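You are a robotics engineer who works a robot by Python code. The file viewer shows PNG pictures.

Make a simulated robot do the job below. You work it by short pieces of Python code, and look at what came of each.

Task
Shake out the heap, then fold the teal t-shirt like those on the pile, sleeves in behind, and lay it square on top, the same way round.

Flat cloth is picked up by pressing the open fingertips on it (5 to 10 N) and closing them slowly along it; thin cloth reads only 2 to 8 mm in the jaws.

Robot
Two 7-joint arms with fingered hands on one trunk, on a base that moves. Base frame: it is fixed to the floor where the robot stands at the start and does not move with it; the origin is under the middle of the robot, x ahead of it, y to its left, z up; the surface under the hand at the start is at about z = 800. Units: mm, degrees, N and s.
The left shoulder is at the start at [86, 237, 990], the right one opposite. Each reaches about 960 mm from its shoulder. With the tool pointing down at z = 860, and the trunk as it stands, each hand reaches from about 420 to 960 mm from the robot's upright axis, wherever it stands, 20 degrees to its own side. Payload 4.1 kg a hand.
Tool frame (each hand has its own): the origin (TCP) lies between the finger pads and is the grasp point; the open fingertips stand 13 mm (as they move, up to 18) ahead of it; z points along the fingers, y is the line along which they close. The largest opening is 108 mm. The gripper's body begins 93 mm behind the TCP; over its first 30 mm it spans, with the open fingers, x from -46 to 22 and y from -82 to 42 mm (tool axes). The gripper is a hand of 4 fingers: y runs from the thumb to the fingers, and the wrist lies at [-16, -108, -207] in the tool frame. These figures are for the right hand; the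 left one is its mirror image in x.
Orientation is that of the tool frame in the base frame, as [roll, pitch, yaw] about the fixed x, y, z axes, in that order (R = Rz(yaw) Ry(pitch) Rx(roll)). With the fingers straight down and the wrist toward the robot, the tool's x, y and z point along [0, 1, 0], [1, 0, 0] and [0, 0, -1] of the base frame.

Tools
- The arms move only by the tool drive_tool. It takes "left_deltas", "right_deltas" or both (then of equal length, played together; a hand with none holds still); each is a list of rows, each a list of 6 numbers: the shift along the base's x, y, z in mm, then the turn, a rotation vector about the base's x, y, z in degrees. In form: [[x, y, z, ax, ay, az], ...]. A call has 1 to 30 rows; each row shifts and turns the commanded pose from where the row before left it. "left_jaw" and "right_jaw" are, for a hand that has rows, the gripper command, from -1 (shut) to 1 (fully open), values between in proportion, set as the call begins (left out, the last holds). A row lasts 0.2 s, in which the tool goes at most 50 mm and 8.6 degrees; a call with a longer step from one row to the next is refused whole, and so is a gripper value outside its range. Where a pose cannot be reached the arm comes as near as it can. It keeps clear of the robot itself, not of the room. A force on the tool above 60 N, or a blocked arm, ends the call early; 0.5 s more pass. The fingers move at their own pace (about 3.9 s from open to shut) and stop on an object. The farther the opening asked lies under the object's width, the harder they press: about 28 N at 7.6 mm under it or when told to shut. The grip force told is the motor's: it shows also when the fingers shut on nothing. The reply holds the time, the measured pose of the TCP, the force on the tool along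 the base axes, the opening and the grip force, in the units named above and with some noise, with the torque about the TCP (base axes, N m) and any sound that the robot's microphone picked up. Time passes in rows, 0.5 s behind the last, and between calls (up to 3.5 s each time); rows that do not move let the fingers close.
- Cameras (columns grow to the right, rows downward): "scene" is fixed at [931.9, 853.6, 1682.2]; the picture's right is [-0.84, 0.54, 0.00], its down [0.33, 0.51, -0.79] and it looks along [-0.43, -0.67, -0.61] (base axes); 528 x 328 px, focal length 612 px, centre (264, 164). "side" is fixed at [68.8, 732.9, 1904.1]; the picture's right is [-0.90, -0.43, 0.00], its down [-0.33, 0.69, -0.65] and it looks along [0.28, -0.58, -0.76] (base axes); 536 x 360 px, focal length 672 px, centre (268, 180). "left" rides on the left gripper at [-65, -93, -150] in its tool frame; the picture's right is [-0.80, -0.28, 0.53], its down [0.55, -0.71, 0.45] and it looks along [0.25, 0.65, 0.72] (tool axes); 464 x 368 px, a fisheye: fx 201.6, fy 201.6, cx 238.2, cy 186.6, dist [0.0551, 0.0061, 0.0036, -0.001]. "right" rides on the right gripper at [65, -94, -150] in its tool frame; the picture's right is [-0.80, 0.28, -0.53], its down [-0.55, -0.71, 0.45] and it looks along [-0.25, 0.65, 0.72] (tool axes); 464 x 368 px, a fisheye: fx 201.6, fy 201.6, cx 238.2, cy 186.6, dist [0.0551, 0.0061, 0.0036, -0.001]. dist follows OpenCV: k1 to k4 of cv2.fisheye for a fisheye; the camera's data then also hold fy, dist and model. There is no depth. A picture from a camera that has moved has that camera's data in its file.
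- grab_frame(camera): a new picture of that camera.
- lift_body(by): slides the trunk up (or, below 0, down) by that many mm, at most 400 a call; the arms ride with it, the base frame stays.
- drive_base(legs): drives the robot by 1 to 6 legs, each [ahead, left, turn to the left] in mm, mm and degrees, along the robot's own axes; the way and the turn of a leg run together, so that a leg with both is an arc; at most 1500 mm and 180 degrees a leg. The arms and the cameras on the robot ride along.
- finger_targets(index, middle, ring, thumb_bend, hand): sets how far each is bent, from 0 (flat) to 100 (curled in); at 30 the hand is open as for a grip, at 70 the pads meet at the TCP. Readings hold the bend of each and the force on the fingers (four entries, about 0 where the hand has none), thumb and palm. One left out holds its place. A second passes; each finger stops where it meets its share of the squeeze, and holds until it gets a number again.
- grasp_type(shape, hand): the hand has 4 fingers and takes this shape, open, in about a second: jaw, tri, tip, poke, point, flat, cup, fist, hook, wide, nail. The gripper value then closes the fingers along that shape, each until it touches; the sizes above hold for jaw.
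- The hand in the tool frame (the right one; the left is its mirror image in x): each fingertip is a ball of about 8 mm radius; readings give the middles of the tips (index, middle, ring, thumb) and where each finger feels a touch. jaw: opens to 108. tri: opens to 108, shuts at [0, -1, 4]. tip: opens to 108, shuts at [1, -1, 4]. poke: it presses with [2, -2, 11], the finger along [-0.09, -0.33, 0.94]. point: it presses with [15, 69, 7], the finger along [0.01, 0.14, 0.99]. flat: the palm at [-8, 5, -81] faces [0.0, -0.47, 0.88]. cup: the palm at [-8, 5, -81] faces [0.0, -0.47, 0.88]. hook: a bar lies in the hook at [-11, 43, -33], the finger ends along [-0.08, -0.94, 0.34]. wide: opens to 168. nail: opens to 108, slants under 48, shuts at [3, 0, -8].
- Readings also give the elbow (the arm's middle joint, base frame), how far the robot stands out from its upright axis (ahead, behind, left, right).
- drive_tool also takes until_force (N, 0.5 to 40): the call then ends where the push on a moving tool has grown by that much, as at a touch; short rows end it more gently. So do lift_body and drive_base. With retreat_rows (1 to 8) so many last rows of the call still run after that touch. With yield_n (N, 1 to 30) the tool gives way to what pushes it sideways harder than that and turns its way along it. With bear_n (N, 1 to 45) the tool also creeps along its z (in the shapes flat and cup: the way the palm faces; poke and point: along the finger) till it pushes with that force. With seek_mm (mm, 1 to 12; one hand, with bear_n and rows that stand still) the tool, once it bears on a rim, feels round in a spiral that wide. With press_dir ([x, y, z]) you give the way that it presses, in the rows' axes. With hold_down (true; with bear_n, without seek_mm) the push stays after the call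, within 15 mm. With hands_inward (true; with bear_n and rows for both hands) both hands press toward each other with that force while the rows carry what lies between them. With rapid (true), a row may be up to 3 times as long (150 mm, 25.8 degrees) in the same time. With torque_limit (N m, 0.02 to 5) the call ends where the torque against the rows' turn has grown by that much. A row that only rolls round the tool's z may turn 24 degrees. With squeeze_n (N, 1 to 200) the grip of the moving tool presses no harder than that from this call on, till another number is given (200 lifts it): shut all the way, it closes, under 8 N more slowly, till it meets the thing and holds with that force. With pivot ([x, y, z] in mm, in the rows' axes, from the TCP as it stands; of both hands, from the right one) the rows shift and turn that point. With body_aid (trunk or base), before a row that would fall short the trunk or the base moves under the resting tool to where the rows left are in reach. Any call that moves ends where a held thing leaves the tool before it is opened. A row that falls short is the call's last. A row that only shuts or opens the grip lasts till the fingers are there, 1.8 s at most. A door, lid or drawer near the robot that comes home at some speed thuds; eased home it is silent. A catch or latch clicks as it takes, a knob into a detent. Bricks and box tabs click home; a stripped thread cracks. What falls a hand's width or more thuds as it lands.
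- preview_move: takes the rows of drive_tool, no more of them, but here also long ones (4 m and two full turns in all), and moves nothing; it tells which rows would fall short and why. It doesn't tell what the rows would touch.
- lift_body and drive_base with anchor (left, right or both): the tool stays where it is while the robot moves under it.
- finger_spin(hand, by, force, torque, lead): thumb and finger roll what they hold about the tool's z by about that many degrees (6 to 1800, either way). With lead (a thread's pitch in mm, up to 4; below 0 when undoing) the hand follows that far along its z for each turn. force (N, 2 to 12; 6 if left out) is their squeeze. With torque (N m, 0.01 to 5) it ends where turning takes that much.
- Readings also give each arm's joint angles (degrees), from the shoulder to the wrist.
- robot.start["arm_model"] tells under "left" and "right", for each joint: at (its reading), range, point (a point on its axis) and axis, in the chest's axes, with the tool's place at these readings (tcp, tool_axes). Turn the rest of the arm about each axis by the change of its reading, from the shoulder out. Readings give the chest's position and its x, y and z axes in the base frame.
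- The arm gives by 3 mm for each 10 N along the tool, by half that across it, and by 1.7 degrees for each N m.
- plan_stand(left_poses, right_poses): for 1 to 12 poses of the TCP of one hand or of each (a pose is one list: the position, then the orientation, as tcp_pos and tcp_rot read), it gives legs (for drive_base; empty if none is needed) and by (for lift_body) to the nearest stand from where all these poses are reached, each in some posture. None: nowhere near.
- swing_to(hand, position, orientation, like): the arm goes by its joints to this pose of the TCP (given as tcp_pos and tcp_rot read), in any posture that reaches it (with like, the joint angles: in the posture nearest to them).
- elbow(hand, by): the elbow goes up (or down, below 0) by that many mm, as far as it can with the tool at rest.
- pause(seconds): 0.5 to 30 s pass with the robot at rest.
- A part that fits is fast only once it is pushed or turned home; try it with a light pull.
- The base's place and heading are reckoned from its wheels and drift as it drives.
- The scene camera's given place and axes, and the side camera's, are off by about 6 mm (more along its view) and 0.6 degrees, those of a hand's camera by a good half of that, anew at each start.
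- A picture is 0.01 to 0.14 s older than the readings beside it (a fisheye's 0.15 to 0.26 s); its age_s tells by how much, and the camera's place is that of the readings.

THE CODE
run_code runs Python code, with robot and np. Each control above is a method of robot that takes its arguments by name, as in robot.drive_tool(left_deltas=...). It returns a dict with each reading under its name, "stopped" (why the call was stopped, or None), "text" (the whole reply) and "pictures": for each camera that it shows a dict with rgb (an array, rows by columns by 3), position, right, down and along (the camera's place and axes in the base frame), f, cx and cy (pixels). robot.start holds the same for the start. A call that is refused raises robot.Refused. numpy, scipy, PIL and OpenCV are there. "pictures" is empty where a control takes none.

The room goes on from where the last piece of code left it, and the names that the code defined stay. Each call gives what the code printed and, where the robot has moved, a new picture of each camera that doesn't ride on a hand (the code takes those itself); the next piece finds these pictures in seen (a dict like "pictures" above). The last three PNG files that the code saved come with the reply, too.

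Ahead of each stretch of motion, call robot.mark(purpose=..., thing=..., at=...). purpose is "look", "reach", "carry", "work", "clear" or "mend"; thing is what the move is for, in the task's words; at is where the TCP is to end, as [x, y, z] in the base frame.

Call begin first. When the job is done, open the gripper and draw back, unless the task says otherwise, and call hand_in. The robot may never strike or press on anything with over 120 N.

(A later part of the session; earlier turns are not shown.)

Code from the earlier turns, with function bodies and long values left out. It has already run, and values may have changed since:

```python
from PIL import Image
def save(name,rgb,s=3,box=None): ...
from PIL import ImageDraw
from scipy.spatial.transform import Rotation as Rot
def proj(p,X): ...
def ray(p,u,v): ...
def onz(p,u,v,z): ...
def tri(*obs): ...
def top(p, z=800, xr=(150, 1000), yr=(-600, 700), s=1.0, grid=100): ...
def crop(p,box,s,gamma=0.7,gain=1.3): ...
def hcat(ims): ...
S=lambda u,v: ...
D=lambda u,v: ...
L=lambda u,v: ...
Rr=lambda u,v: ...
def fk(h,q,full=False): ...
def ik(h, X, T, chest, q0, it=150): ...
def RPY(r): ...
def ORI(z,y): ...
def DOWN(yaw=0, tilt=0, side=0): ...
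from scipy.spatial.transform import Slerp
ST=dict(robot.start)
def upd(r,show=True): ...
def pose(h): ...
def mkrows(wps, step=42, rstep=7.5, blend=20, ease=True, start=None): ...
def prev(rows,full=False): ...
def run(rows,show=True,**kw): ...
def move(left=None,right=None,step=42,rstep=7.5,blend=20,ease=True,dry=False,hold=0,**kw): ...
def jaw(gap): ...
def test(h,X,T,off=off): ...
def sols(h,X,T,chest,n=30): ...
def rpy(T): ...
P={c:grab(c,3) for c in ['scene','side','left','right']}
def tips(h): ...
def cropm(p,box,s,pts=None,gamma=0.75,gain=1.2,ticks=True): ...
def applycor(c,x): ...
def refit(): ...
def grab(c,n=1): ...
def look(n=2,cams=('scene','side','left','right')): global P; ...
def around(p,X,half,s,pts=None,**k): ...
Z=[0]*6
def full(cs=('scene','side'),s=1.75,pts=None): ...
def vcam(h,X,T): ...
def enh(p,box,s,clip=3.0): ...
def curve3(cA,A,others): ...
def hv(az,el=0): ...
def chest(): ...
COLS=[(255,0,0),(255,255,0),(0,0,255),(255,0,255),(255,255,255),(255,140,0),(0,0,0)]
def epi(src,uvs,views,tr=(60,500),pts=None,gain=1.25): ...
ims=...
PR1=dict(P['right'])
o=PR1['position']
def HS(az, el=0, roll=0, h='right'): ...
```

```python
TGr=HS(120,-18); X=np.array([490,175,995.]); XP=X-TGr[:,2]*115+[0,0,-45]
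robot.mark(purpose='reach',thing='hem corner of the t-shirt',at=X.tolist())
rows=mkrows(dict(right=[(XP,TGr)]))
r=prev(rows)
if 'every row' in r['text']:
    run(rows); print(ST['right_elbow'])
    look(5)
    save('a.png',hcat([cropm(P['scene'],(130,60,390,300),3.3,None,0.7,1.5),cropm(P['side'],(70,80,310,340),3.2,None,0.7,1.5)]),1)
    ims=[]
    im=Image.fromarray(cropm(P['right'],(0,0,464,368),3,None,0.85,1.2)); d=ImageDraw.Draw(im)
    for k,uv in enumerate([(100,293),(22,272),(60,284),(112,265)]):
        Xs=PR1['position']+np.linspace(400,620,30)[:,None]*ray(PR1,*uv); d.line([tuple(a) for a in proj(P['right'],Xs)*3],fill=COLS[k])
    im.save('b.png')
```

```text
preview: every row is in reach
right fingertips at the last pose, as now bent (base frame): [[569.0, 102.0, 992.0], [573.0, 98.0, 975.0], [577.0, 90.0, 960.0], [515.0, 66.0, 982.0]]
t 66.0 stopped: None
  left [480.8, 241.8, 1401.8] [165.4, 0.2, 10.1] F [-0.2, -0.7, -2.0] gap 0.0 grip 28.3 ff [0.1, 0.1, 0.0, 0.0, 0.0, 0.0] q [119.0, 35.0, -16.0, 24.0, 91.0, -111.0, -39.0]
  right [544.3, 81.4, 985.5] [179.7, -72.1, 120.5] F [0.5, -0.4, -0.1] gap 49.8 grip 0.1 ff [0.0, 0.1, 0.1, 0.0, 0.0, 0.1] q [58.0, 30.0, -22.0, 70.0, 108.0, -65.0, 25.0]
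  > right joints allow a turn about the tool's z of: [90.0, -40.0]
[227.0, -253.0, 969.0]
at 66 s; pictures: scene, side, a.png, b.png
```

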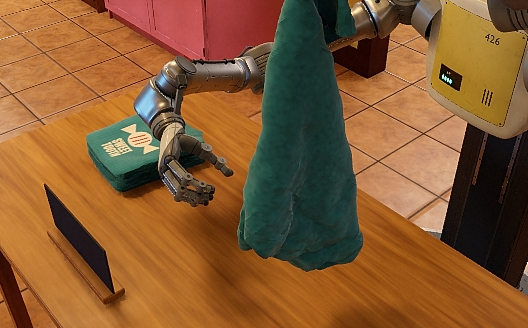

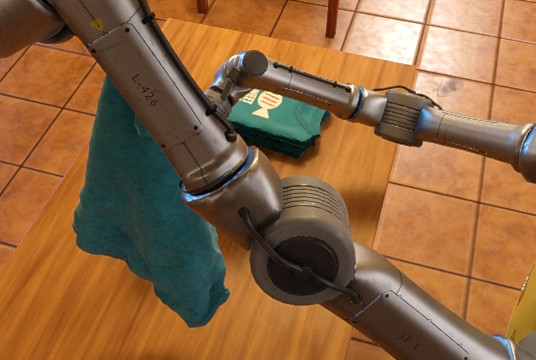

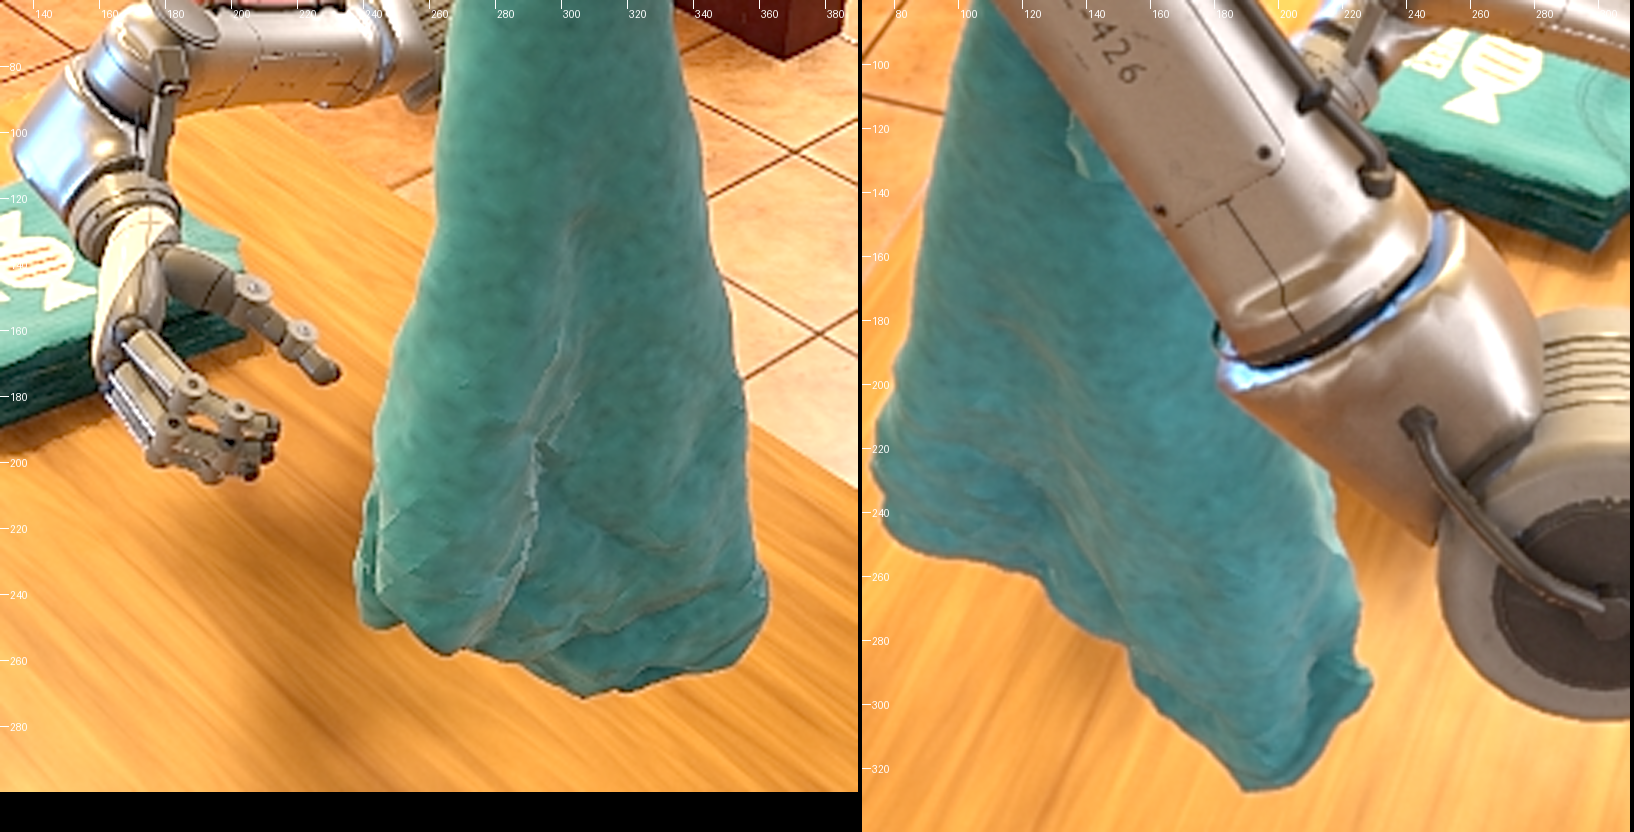

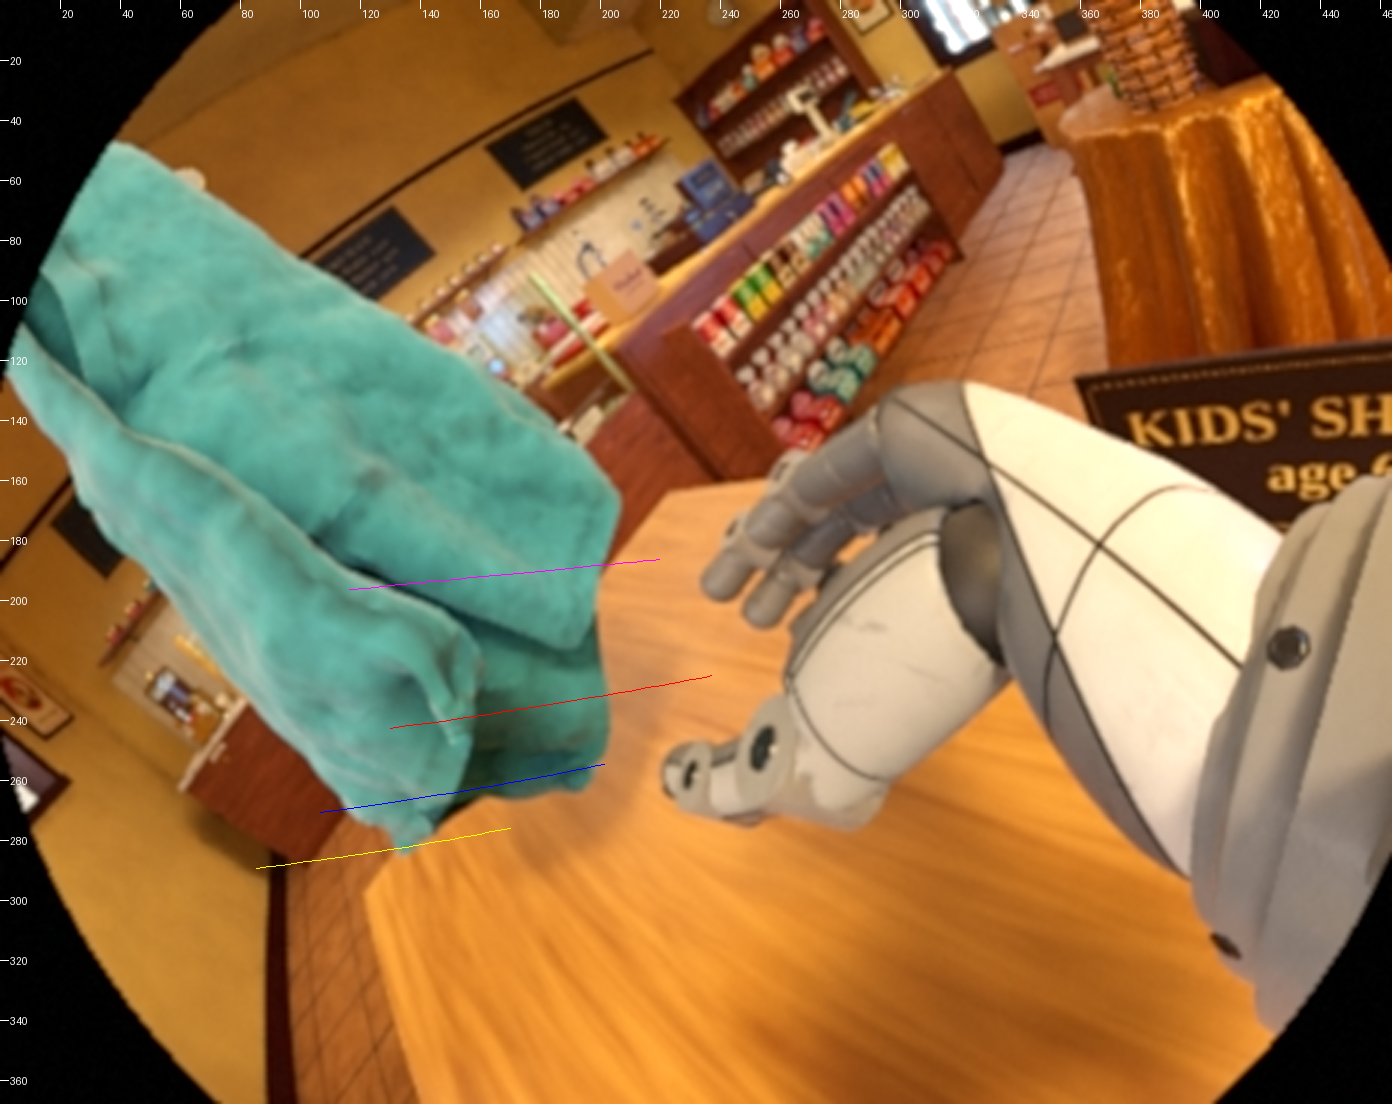

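```python
P['r1']=PR1
print(tri((PR1,100,292),(P['right'],150,241)))
print(tri((PR1,93,295),(P['right'],150,247)))
print(tri((PR1,92,287),(P['right'],137,228)))
print(tri((PR1,53,281),(P['right'],143,263)))
print('sleeve',tri((P['right'],188,216),(P['scene'],243,249)),tri((P['right'],206,168),(P['scene'],263,258)))
E=curve3('r1',[(123,225),(118,250),(111,268),(109,278),(103,286)],{'right':[(20,120),(45,145),(80,165),(110,186),(140,201),(155,212),(159,225),(155,243)]})
save('a.png',hcat([cropm(P['right'],(70,150,230,295),6,E,0.9,1.1),enh(P['right'],(70,150,230,295),6)]),1)
```

```text
(array([ 472.2,  150.8, 1016.9]), [array([-0.4,  0.6]), array([-0.2, -1.1])])
(array([ 463.5,  154.3, 1008.7]), [array([ 0.5, -0.6]), array([0.2, 1.2])])
(array([ 465. ,  164. , 1027.8]), [array([ 3. , -3.3]), array([0.6, 6.9])])
(array([415.8, 222.3, 973.8]), [array([ 1.1, -1.5]), array([0.4, 2.3])])
sleeve (array([547.9, 223.5, 958.4]), [array([16. , -8.4]), array([14.8, -9.1])]) (array([593.9, 284.5, 986.4]), [array([-7.4,  4.2]), array([-9.6,  3.7])])
(123, 225) [ 473.  176. 1159.] [np.float64(0.3)]
(118, 250) [ 485.  170. 1108.] [np.float64(0.2)]
(111, 268) [ 495.  175. 1055.] [np.float64(0.3)]
(109, 278) [ 499.  172. 1030.] [np.float64(0.2)]
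(103, 286) [ 488.  166. 1014.] [np.float64(0.2)]
at 66 s; pictures: a.png
```

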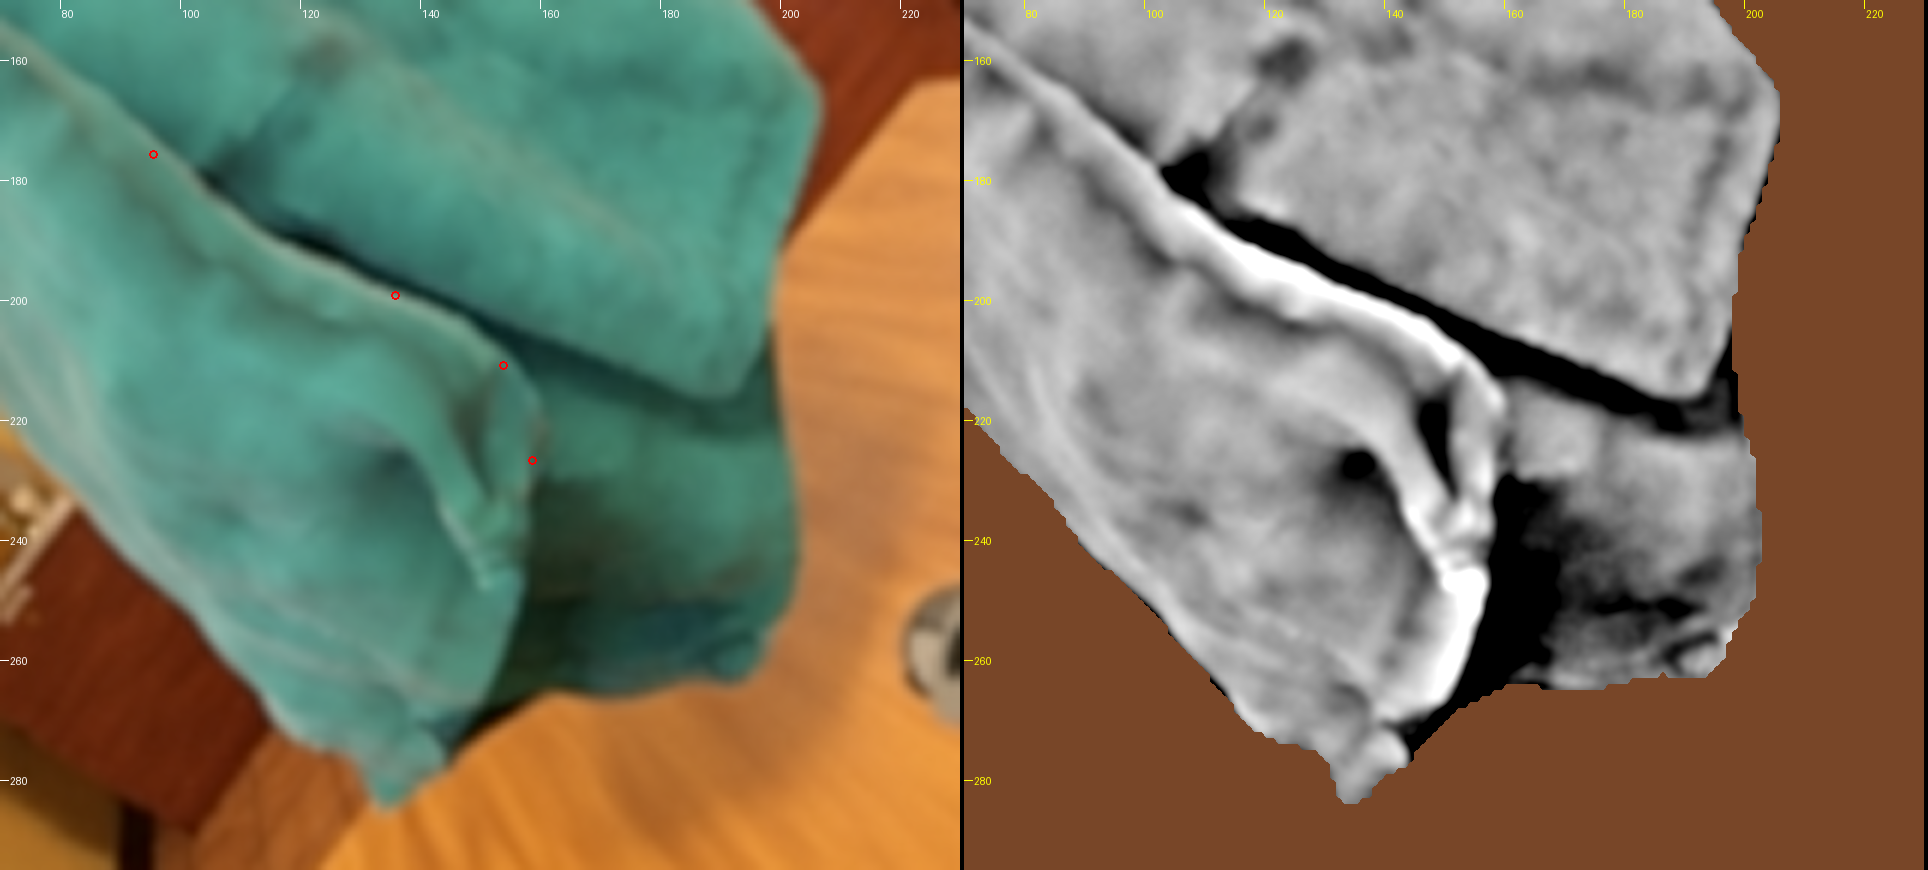

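```python
N2,e=tri((PR1,135,183),(P['right'],40,138));print(N2,e)
for uv in[(110,183),(188,216),(206,168)]:
    d=ray(P['right'],*uv)
    for t in(260,290,320,350,380,410):
        X=P['right']['position']+t*d; print(uv,t,X.round(),round(np.linalg.norm(X-N2)),'r1',proj(PR1,X).round(),'scene',proj(P['scene'],X).round(),'side',proj(P['side'],X).round())
```

```text
[ 470.2  211.2 1210.7] [array([-8. ,  3.9]), array([ -1.9, -11.7])]
(110, 183) 260 [ 488.  185. 1090.] 124 r1 [112. 251.] scene [275. 153.] side [174. 187.]
(110, 183) 290 [ 483.  215. 1090.] 122 r1 [104. 240.] scene [288. 162.] side [167. 202.]
(110, 183) 320 [ 479.  245. 1090.] 126 r1 [ 97. 230.] scene [301. 170.] side [159. 217.]
(110, 183) 350 [ 475.  274. 1089.] 137 r1 [ 90. 220.] scene [314. 180.] side [151. 232.]
(110, 183) 380 [ 471.  304. 1089.] 153 r1 [ 84. 211.] scene [329. 189.] side [143. 248.]
(110, 183) 410 [ 466.  334. 1088.] 173 r1 [ 79. 202.] scene [343. 199.] side [134. 265.]
(188, 216) 260 [522. 168. 993.] 228 r1 [113. 289.] scene [253. 200.] side [168. 210.]
(188, 216) 290 [521. 195. 982.] 235 r1 [106. 283.] scene [262. 214.] side [161. 226.]
(188, 216) 320 [521. 223. 970.] 246 r1 [ 99. 277.] scene [271. 229.] side [153. 242.]
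(188, 216) 350 [521. 251. 958.] 260 r1 [ 93. 271.] scene [280. 243.] side [145. 258.]
(188, 216) 380 [520. 278. 947.] 277 r1 [ 87. 265.] scene [290. 258.] side [137. 274.]
(188, 216) 410 [520. 306. 935.] 296 r1 [ 82. 260.] scene [300. 274.] side [129. 291.]
(206, 168) 260 [ 582.  170. 1017.] 227 r1 [139. 278.] scene [222. 203.] side [135. 190.]
(206, 168) 290 [ 589.  198. 1009.] 235 r1 [134. 271.] scene [227. 218.] side [124. 203.]
(206, 168) 320 [ 596.  226. 1000.] 246 r1 [129. 265.] scene [233. 233.] side [112. 217.]
(206, 168) 350 [602. 253. 991.] 260 r1 [124. 259.] scene [238. 250.] side [100. 230.]
(206, 168) 380 [609. 281. 982.] 276 r1 [120. 254.] scene [244. 266.] side [ 88. 244.]
(206, 168) 410 [616. 309. 973.] 295 r1 [117. 249.] scene [250. 283.] side [ 76. 258.]
at 66 s; pictures: none, as the robot has not moved
```

```python
TGr=HS(126,-18)
XG=np.array([*(478*hv(40)[:2]-165*hv(130)[:2]),1033.]); print(XG)
move(right=[(XG-TGr[:,2]*50,TGr)],right_jaw=jaw(58),step=30)
look(4); P['r1']=PR1
pts=np.vstack([XG,[472,151,1017],[499,172,1030],[495,175,1055]])
save('a.png',hcat([cropm(P['right'],(110,130,330,330),5,pts,0.9,1.1),cropm(P['scene'],(170,100,320,270),4.5,None,0.7,1.5)]),1)
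```

```text
[ 472.22919941  180.85514432 1033.        ]
t 67.5 stopped: None
  left [481.1, 242.0, 1401.4] [165.4, 0.2, 10.1] F [0.2, -0.6, -1.4] gap 0.0 grip 28.1 ff [0.1, 0.0, 0.0, 0.0, 0.0, 0.0] q [119.0, 35.0, -16.0, 24.0, 91.0, -111.0, -38.0]
  right [500.9, 142.7, 1047.9] [-179.3, -72.0, 125.3] F [2.2, -0.1, -0.3] gap 56.6 grip 0.0 ff [0.0, 0.1, 0.0, 0.0, 0.0, 0.0] q [62.0, 29.0, -25.0, 78.0, 107.0, -64.0, 34.0]
  > right joints allow a turn about the tool's z of: [100.0, -60.0]
at 68 s; pictures: scene, side, a.png
```

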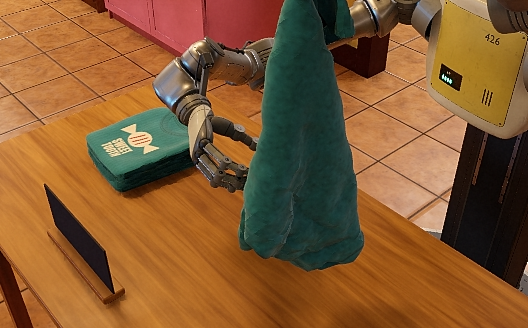

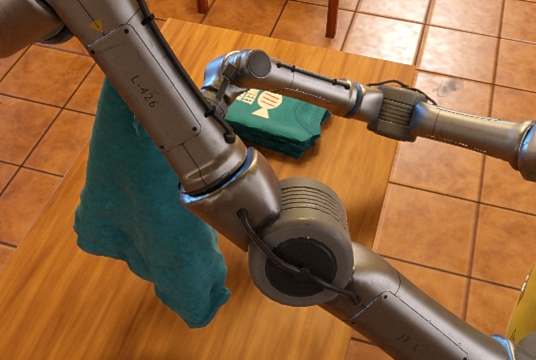

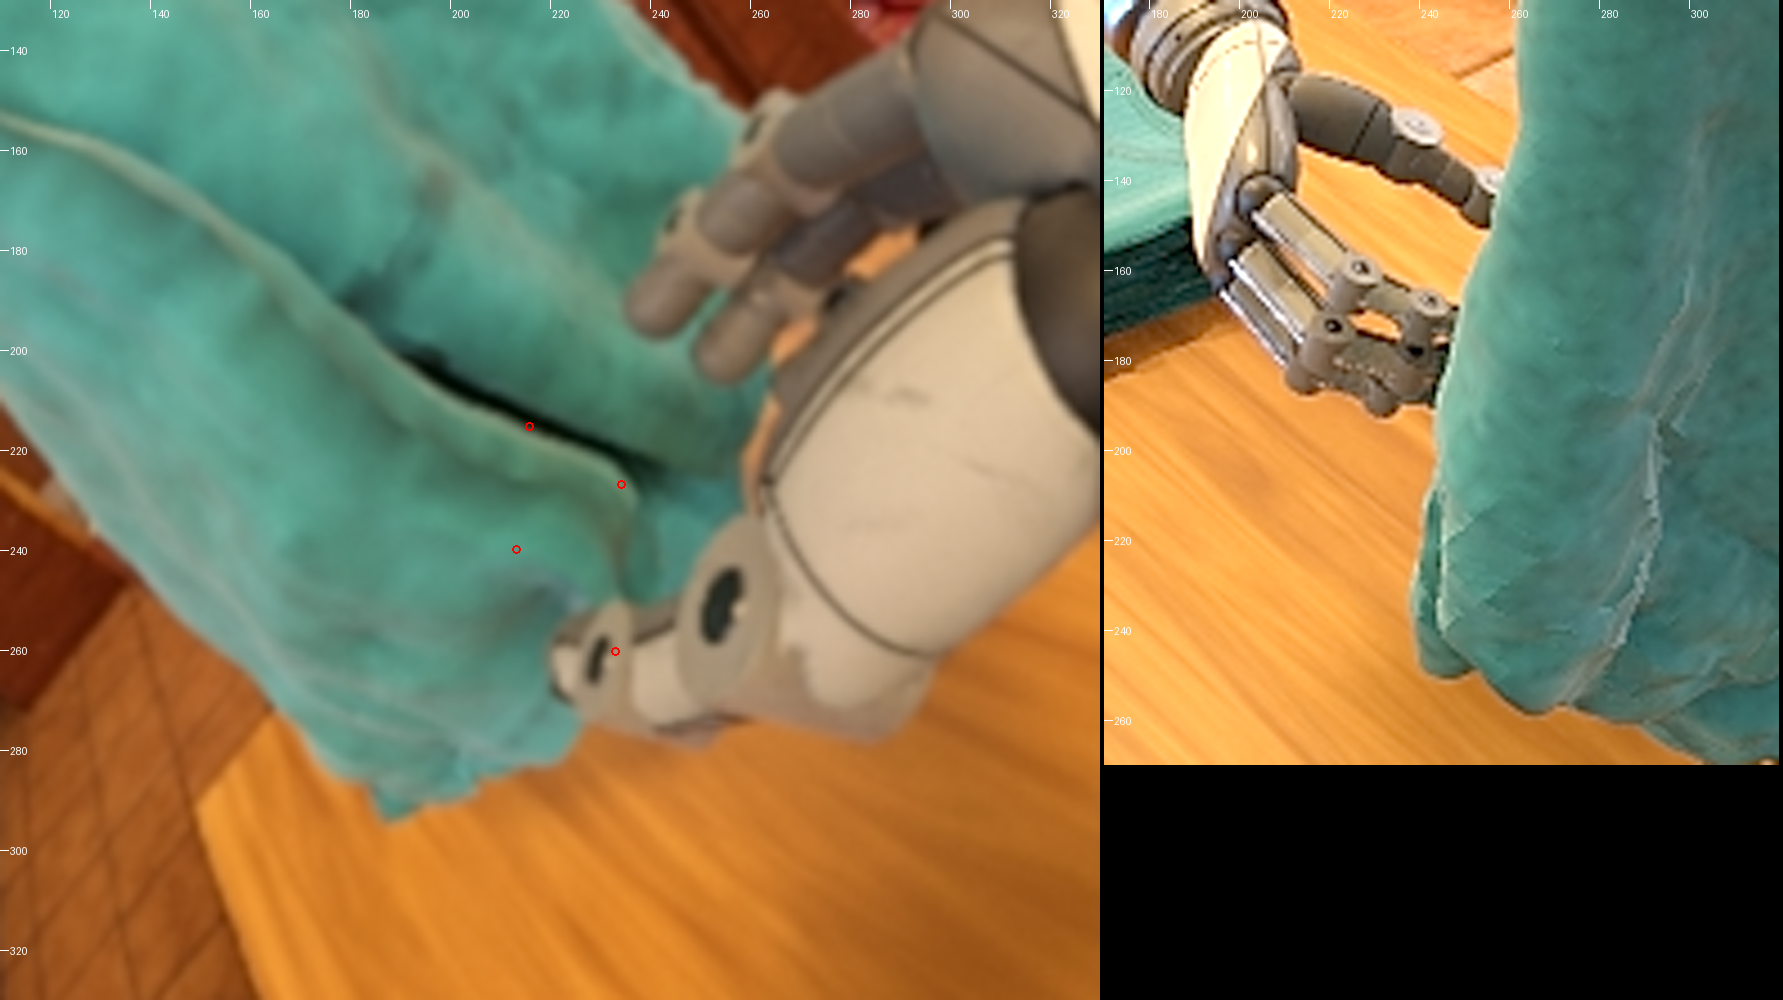

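```python
move(right=[(XG,TGr)],step=18)
look(3)
save('a.png',hcat([cropm(P['right'],(110,110,330,330),4.5,None,0.9,1.1),cropm(P['scene'],(170,100,320,270),4.5,None,0.7,1.5)]),1)
```

```text
t 69.2 stopped: None
  left [481.0, 242.2, 1401.4] [165.4, 0.2, 10.1] F [0.1, -0.5, -1.4] gap 0.0 grip 27.7 ff [0.1, 0.0, 0.0, 0.0, 0.0, 0.0] q [119.0, 35.0, -16.0, 24.0, 91.0, -111.0, -38.0]
  right [472.4, 180.8, 1033.8] [179.3, -72.1, 126.5] F [1.6, 0.8, 1.3] gap 56.6 grip 0.0 ff [0.0, 0.1, 0.0, 0.0, 0.0, 0.1] q [60.0, 27.0, -28.0, 86.0, 103.0, -59.0, 39.0]
  > right joints allow a turn about the tool's z of: [110.0, -70.0]
at 69 s; pictures: scene, side, a.png
```

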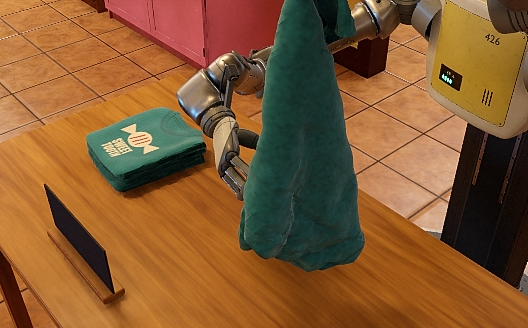

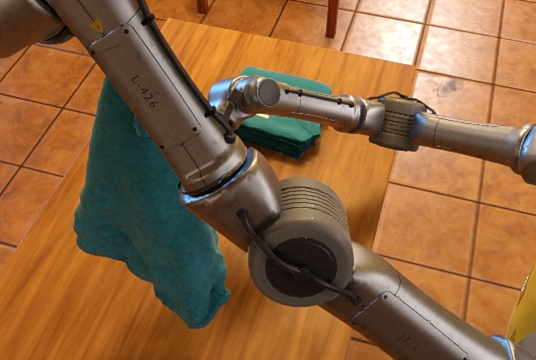

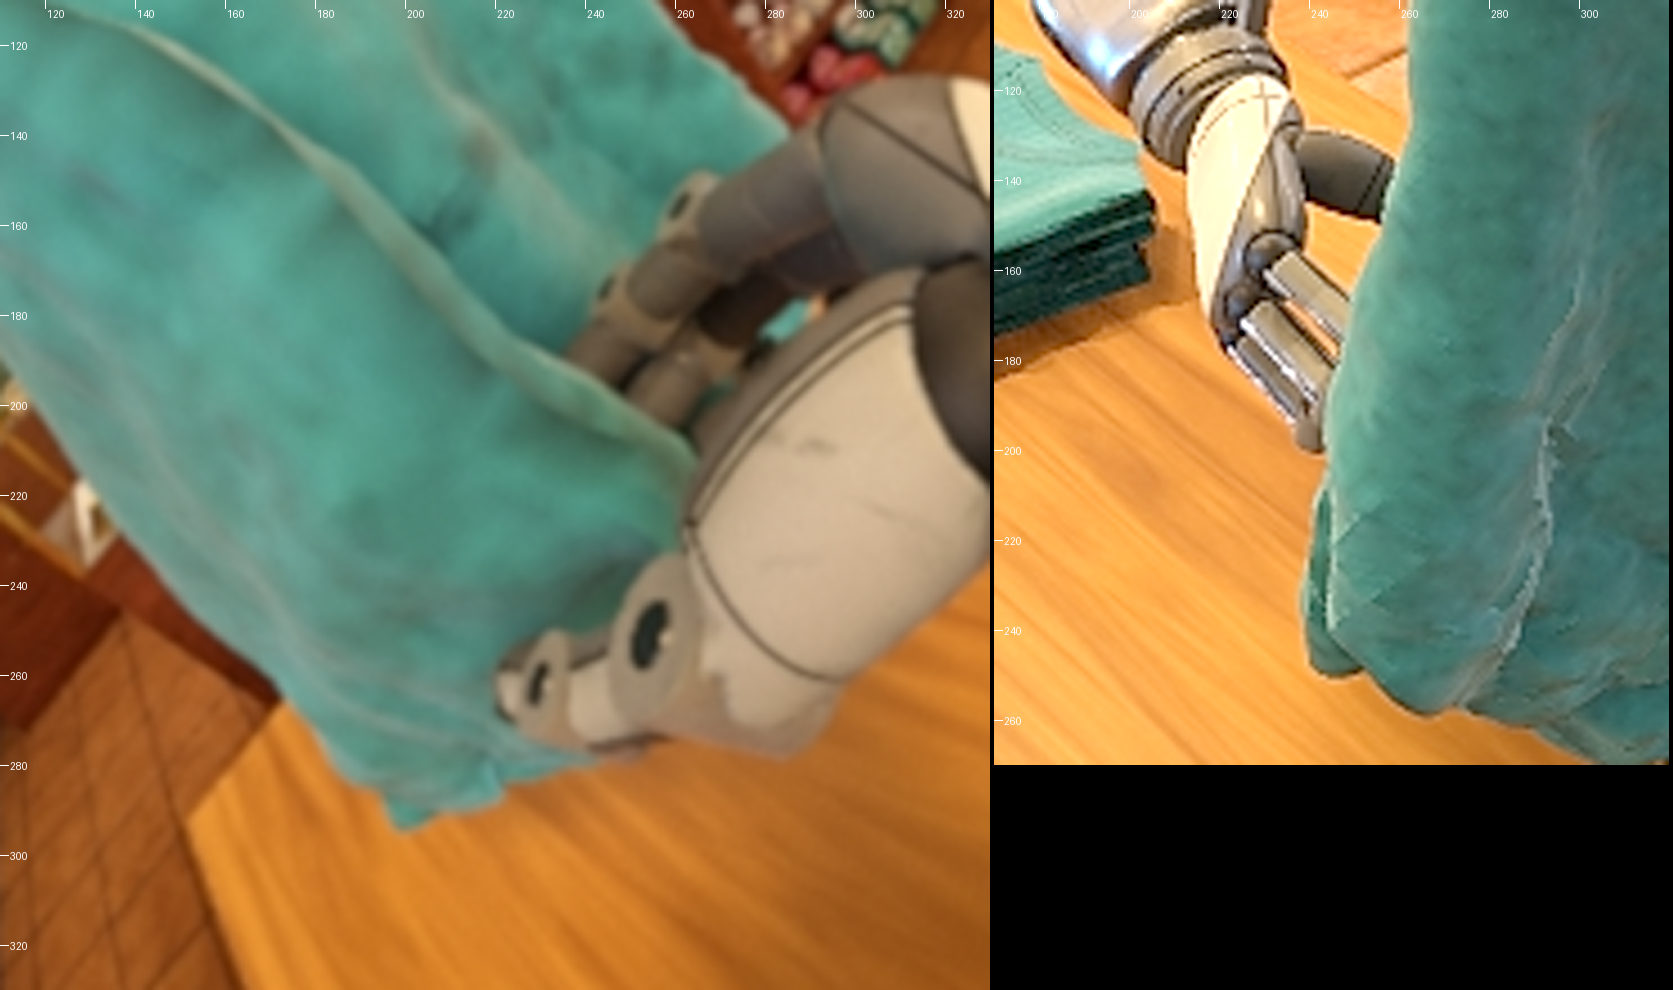

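```python
r=upd(robot.drive_tool(right_deltas=[Z]*12,right_jaw=-1))
print(ST['right_fingertips'])
look(3)
save('a.png',hcat([cropm(P['right'],(110,110,330,330),4.5,None,0.9,1.1),cropm(P['scene'],(170,100,320,270),4.5,None,0.7,1.5)]),1)
# table edges from the corrected fixed cameras
pe=[onz(P['side'],u,v,800) for u,v in[(414.5,67),(403,120),(387,185),(372,253)]]+[onz(P['scene'],u,v,800) for u,v in[(250,117),(330,171),(440,238),(500,275)]]
print(np.round(pe))
```

```text
t 74.5 stopped: None
  left [481.0, 242.2, 1401.5] [165.4, 0.2, 10.1] F [0.2, -0.5, -1.4] gap 0.0 grip 27.7 ff [0.0, 0.0, 0.0, 0.0, 0.0, 0.1] q [119.0, 35.0, -16.0, 24.0, 91.0, -111.0, -38.0]
  right [472.5, 180.7, 1033.9] [179.3, -72.1, 126.5] F [1.7, 0.8, 1.4] gap 0.0 grip 28.4 ff [0.1, 0.0, 0.1, 0.0, 0.0, 0.0] q [60.0, 27.0, -28.0, 86.0, 103.0, -59.0, 39.0]
  > right joints allow a turn about the tool's z of: [110.0, -70.0]
[[9.2, 0.0, 3.8], [-8.1, 2.2, 5.3], [-27.3, 1.6, -0.5], [0.7, -11.2, 3.9]]
[[ 294. -615.  800.]
 [ 261. -420.  800.]
 [ 230. -215.  800.]
 [ 199.  -35.  800.]
 [ 237. -314.  800.]
 [ 202.  -15.  800.]
 [ 150.  283.  800.]
 [ 128.  418.  800.]]
at 74 s; pictures: scene, side, a.png
```

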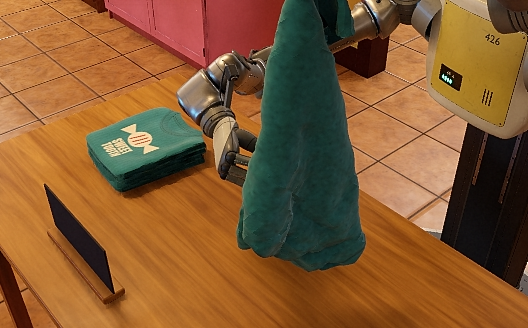

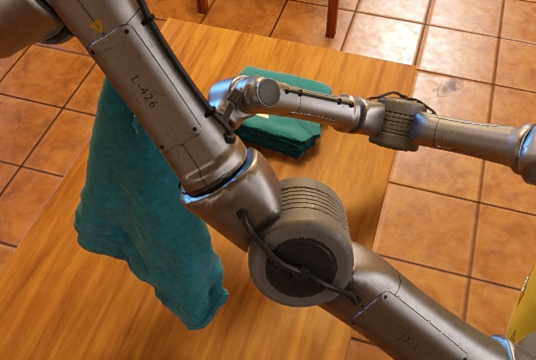

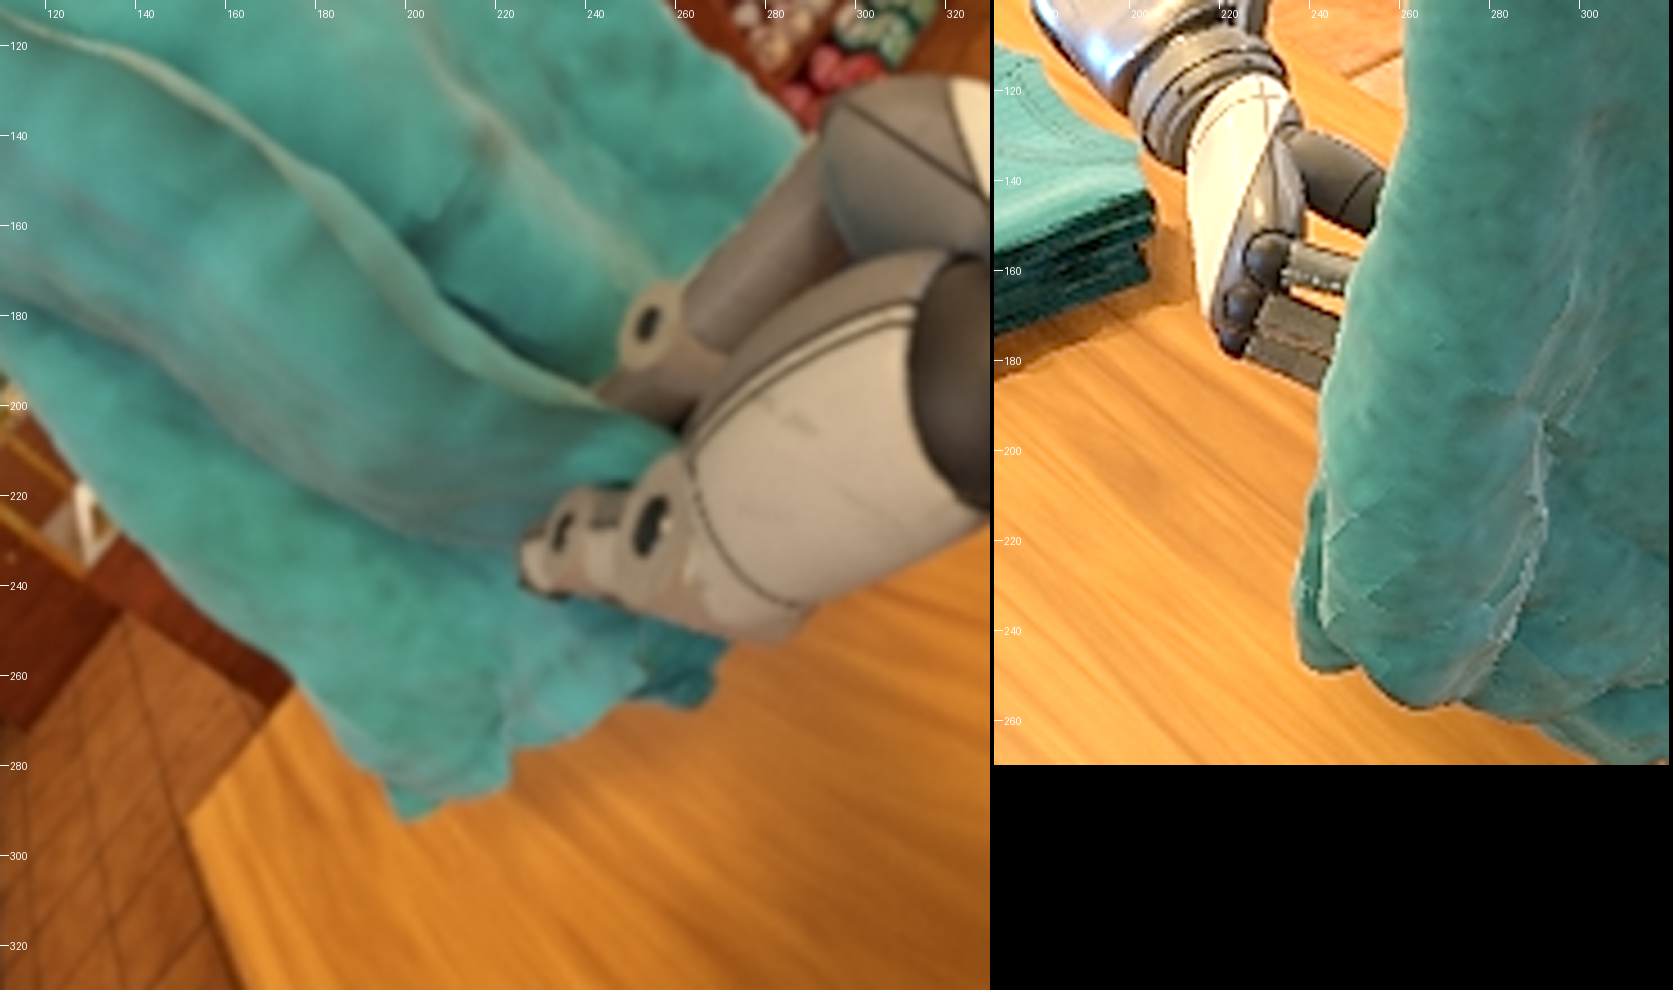

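```python
U=hv(9); V=hv(99)
def arm(h,q=None):
    q=ST[h+'_joint angles'] if q is None else q
    c=chest(); return (Rot.from_euler('z',c[1],degrees=True).apply(fk(h,q,True)[2])+c[0]).round()
R0=np.array([175,225,1340.]); L0=R0+U*350
for yr,yl in[(15,-45),(-5,-45)]:
    TR=DOWN(yr,5); TL=DOWN(yl,15)
    R1=R0-V*330+[0,0,-480]; L1=L0-V*330+[0,0,-480]
    w=dict(left=[([505,265,1375],DOWN(-62,15)),(L0,TL),(L1,TL)],right=[([330,150,1130],Slerp([0,1],Rot.from_matrix([pose('right')[1],TR]))(0.55).as_matrix()),(R0,TR),(R1,TR)])
    rows=mkrows(w,60,12,20,False); print(len(rows['left'])); prev(rows)
    for h in w:
        q=ST[h+'_joint angles']
        for X_,T_ in w[h]:
            q,e,a=ik(h,X_,T_,chest(),q); print(h,q.round(),round(e),arm(h,q)[[3,6]].tolist())
```

```text
18
preview: right hand would fall short: row 12, 13, 14, 15, 16, 17, 18 (row 12: joint 4, 6 at its end (1 is at the shoulder); short by 12.0 mm and 0.0 degrees; the last pose is in reach with the trunk moved by 50.0 mm; with body_aid the robot looks for a place from which the rows are in reach)
left fingertips at the last pose, as now bent (base frame): [[567.0, -58.0, 855.0], [580.0, -41.0, 854.0], [586.0, -24.0, 860.0], [565.0, -43.0, 854.0]]
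right fingertips at the last pose, as now bent (base frame): [[224.0, -93.0, 856.0], [230.0, -109.0, 854.0], [234.0, -127.0, 860.0], [215.0, -103.0, 855.0]]
left [ 103.   41.  -16.   55.   88. -102.  -15.] 0 [[231.0, 437.0, 1279.0], [465.0, 374.0, 1513.0]]
left [ 94.  45. -19.  72.  80. -96.   3.] 0 [[235.0, 474.0, 1231.0], [451.0, 372.0, 1478.0]]
left [ 63.  10. -46.  73.  39. -55.  18.] 0 [[236.0, 310.0, 948.0], [503.0, 46.0, 998.0]]
right [ 80.  46. -42. 126.  78. -75.  84.] 0 [[240.0, -306.0, 1134.0], [302.0, 28.0, 1260.0]]
right [ 130.   31.  -46.  108.   98. -110.   95.] 0 [[165.0, -123.0, 1406.0], [93.0, 186.0, 1496.0]]
right [  14.  -21.   -4.  142.  -18. -113.  -22.] 55 [[-19.0, 3.0, 764.0], [186.0, -112.0, 987.0]]
19
preview: right hand would fall short: row 14, 15, 16, 17, 18, 19 (row 14: joint 4, 6 at its end (1 is at the shoulder); short by 59.0 mm and 0.0 degrees; the last pose is in reach with the trunk moved by -50.0 mm; with body_aid the robot looks for a place from which the rows are in reach)
left fingertips at the last pose, as now bent (base frame): [[567.0, -58.0, 855.0], [580.0, -41.0, 854.0], [586.0, -25.0, 859.0], [565.0, -43.0, 853.0]]
right fingertips at the last pose, as now bent (base frame): [[227.0, -93.0, 855.0], [228.0, -110.0, 854.0], [224.0, -129.0, 859.0], [215.0, -100.0, 854.0]]
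left [ 103.   41.  -16.   55.   88. -102.  -15.] 0 [[231.0, 437.0, 1279.0], [465.0, 374.0, 1513.0]]
left [ 94.  45. -19.  72.  80. -96.   3.] 0 [[235.0, 474.0, 1231.0], [451.0, 372.0, 1478.0]]
left [ 63.  10. -46.  73.  39. -55.  18.] 0 [[236.0, 310.0, 948.0], [503.0, 46.0, 998.0]]
right [ 82.  46. -45. 128.  74. -81.  98.] 0 [[243.0, -297.0, 1148.0], [287.0, 38.0, 1264.0]]
right [ 139.   31.  -57.  102.  105. -113.  110.] 0 [[122.0, -103.0, 1444.0], [85.0, 217.0, 1496.0]]
right [  13.  -21.  -12.  142.  -36. -113.   -7.] 30 [[-23.0, 7.0, 764.0], [165.0, -90.0, 1006.0]]
at 74 s; pictures: scene, side
```

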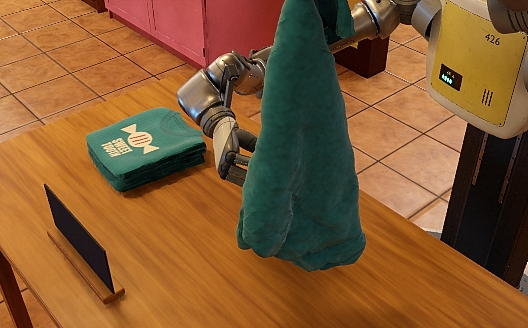

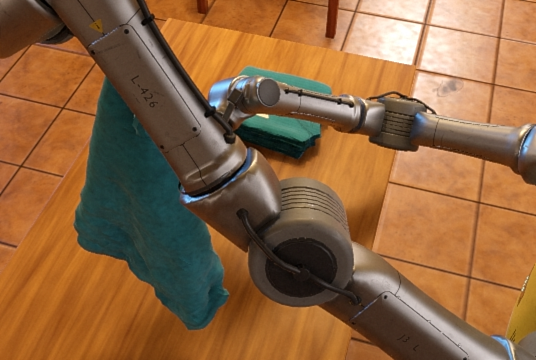

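```python
R0=np.array([245,215,1340.]); L0=R0+U*350
for yr,yl,tl in[(10,-40,20),(0,-35,25)]:
    TR=DOWN(yr,5); TL=DOWN(yl,tl)
    R1=R0-V*290+[0,0,-490]; L1=R1+U*375
    w=dict(left=[([520,255,1380],DOWN(-62,15)),(L0,TL),(L1,TL)],right=[([360,150,1130],Slerp([0,1],Rot.from_matrix([pose('right')[1],TR]))(0.55).as_matrix()),(R0,TR),(R1,TR)])
    rows=mkrows(w,60,12,20,False); print(len(rows['left'])); prev(rows)
    for h in w:
        q=ST[h+'_joint angles']
        for X_,T_ in w[h]:
            q,e,a=ik(h,X_,T_,chest(),q); print(h,q.round(),round(e),arm(h,q)[[3,6]].tolist())
```

```text
18
preview: right hand would fall short: row 14, 15, 16, 17, 18 (row 14: joint 4, 6 at its end (1 is at the shoulder); short by 57.0 mm and 0.0 degrees; another posture of the arm reaches the last pose; with body_aid the robot looks for a place from which the rows are in reach)
left fingertips at the last pose, as now bent (base frame): [[656.0, -25.0, 845.0], [668.0, -8.0, 844.0], [672.0, 10.0, 849.0], [653.0, -11.0, 843.0]]
right fingertips at the last pose, as now bent (base frame): [[289.0, -64.0, 846.0], [294.0, -80.0, 844.0], [296.0, -99.0, 850.0], [280.0, -73.0, 845.0]]
left [ 107.   39.  -18.   47.   87. -101.  -19.] 0 [[228.0, 416.0, 1298.0], [480.0, 364.0, 1518.0]]
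left [ 97.  40. -23.  59.  74. -86.  -2.] 0 [[243.0, 441.0, 1243.0], [504.0, 363.0, 1468.0]]
left [ 67.   7. -43.  52.  43. -41.   9.] 0 [[246.0, 284.0, 975.0], [574.0, 81.0, 978.0]]
right [ 80.  45. -44. 121.  77. -75.  83.] 0 [[243.0, -299.0, 1137.0], [328.0, 30.0, 1261.0]]
right [ 126.   32.  -50.  102.   92. -110.   90.] 0 [[181.0, -128.0, 1389.0], [160.0, 184.0, 1496.0]]
right [  15.    3.  -18.  142.   -2. -113.   13.] 10 [[8.0, -147.0, 743.0], [208.0, -102.0, 996.0]]
18
preview: right hand would fall short: row 14, 15, 16, 17, 18 (row 14: joint 4, 6 at its end (1 is at the shoulder); short by 45.0 mm and 0.0 degrees; another posture of the arm reaches the last pose; with body_aid the robot looks for a place from which the rows are in reach)
left fingertips at the last pose, as now bent (base frame): [[658.0, -26.0, 846.0], [668.0, -7.0, 845.0], [670.0, 11.0, 848.0], [654.0, -12.0, 843.0]]
right fingertips at the last pose, as now bent (base frame): [[290.0, -63.0, 846.0], [292.0, -80.0, 844.0], [291.0, -99.0, 850.0], [279.0, -71.0, 845.0]]
left [ 107.   39.  -18.   47.   87. -101.  -19.] 0 [[228.0, 416.0, 1298.0], [480.0, 364.0, 1518.0]]
left [ 92.  42. -22.  70.  69. -82.   6.] 0 [[244.0, 462.0, 1215.0], [488.0, 362.0, 1456.0]]
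left [ 63.   7. -44.  57.  30. -38.  21.] 0 [[235.0, 292.0, 949.0], [558.0, 79.0, 966.0]]
right [ 82.  45. -45. 122.  75. -78.  90.] 0 [[244.0, -295.0, 1143.0], [320.0, 35.0, 1263.0]]
right [ 130.   31.  -54.   99.   94. -113.   98.] 0 [[167.0, -115.0, 1404.0], [156.0, 199.0, 1496.0]]
right [  17.  -18.  -10.  138.  -26. -112.   -5.] 0 [[0.0, -8.0, 765.0], [201.0, -88.0, 1006.0]]
at 74 s; pictures: scene, side
```

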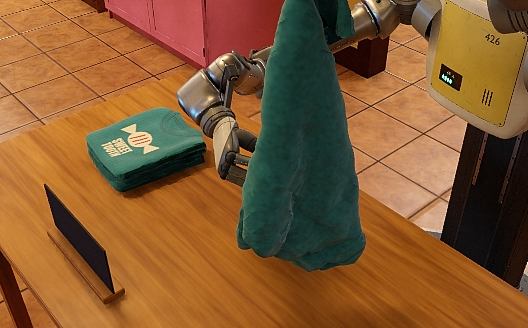

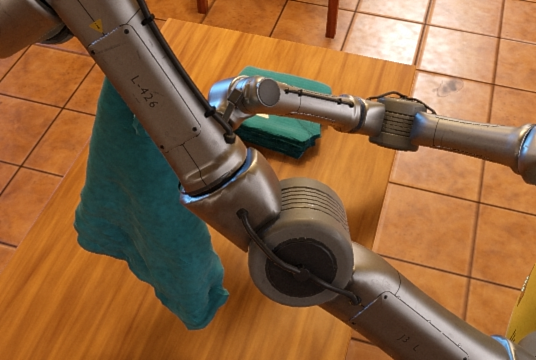

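```python
print(DOWN(0,0,30).round(2).T)
for yr,tr,sr in[(0,5,35),(10,0,40),(-10,10,45),(0,15,50)]:
    TR=DOWN(yr,tr,sr); TL=DOWN(-40,20)
    R1=R0-V*290+[0,0,-490]; L1=R1+U*375
    w=dict(left=[([520,255,1380],DOWN(-62,15)),(L0,TL),(L1,TL)],right=[([360,150,1130],Slerp([0,1],Rot.from_matrix([pose('right')[1],TR]))(0.55).as_matrix()),(R0,TR),(R1,TR)])
    rows=mkrows(w,45,9,20,False); print(len(rows['left'])); print(robot.preview_move(left_deltas=rows['left'],right_deltas=rows['right'])['text'].split('\n')[0])
    for h in ['right']:
        q=ST[h+'_joint angles']
        for X_,T_ in w[h]:
            q,e,a=ik(h,X_,T_,chest(),q); print(h,q.round(),round(e),arm(h,q)[[3,6]].tolist())
```

```text
[[ 0.    0.87  0.5 ]
 [ 1.    0.    0.  ]
 [ 0.    0.5  -0.87]]
22
right hand would fall short: row 14, 15, 16, 17, 18, 19, 20, 21, 22 (row 14: joint 4, 6 at its end (1 is at the shoulder); short by 31.0 mm and 0.0 degrees; another posture of the arm reaches the last pose; with body_aid the robot looks for a place from which the rows are in reach)
right [ 68.  46. -38. 127.  69. -64.  95.] 0 [[225.0, -326.0, 1065.0], [325.0, -3.0, 1219.0]]
right [112.  38. -40. 119.  81. -97. 119.] 0 [[222.0, -200.0, 1321.0], [159.0, 108.0, 1457.0]]
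right [  16.  -14.   15.  142.   21. -113.   14.] 11 [[0.0, -48.0, 752.0], [216.0, -179.0, 962.0]]
22
every row is in reach
right [ 67.  45. -36. 123.  78. -61.  86.] 0 [[223.0, -327.0, 1059.0], [345.0, -9.0, 1214.0]]
right [107.  41. -36. 118.  87. -87. 112.] 0 [[230.0, -224.0, 1295.0], [191.0, 87.0, 1454.0]]
right [  11.    9.    8.  140.   49. -105.   35.] 0 [[-14.0, -199.0, 740.0], [237.0, -200.0, 964.0]]
22
right hand would fall short: row 12, 13, 14, 15, 16, 17, 18, 19, 20, 21, 22 (row 12: joint 4, 6 at its end (1 is at the shoulder); short by 5.0 mm and 0.0 degrees; another posture of the arm reaches the last pose; with body_aid the robot looks for a place from which the rows are in reach)
right [ 63.  44. -37. 131.  57. -64. 103.] 0 [[218.0, -325.0, 1033.0], [308.0, -6.0, 1203.0]]
right [ 108.   35.  -39.  127.   68. -104.  133.] 0 [[237.0, -185.0, 1296.0], [132.0, 106.0, 1429.0]]
right [  12.  -21.   20.  142.   24. -102.   13.] 24 [[-30.0, -10.0, 755.0], [203.0, -185.0, 929.0]]
22
right hand would fall short: row 12, 13, 14, 15, 16, 17, 18, 19, 20, 21, 22 (row 12: joint 4, 6 at its end (1 is at the shoulder); short by 19.0 mm and 0.0 degrees; another posture of the arm reaches the last pose; with body_aid the robot looks for a place from which the rows are in reach)
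right [ 60.  44. -35. 129.  60. -57.  94.] 0 [[210.0, -330.0, 1015.0], [320.0, -15.0, 1191.0]]
right [101.  37. -36. 132.  61. -93. 125.] 0 [[250.0, -213.0, 1253.0], [149.0, 80.0, 1410.0]]
right [  13.  -21.   31.  142.   42. -107.    7.] 5 [[-21.0, -14.0, 756.0], [199.0, -208.0, 917.0]]
at 74 s; pictures: scene, side
```

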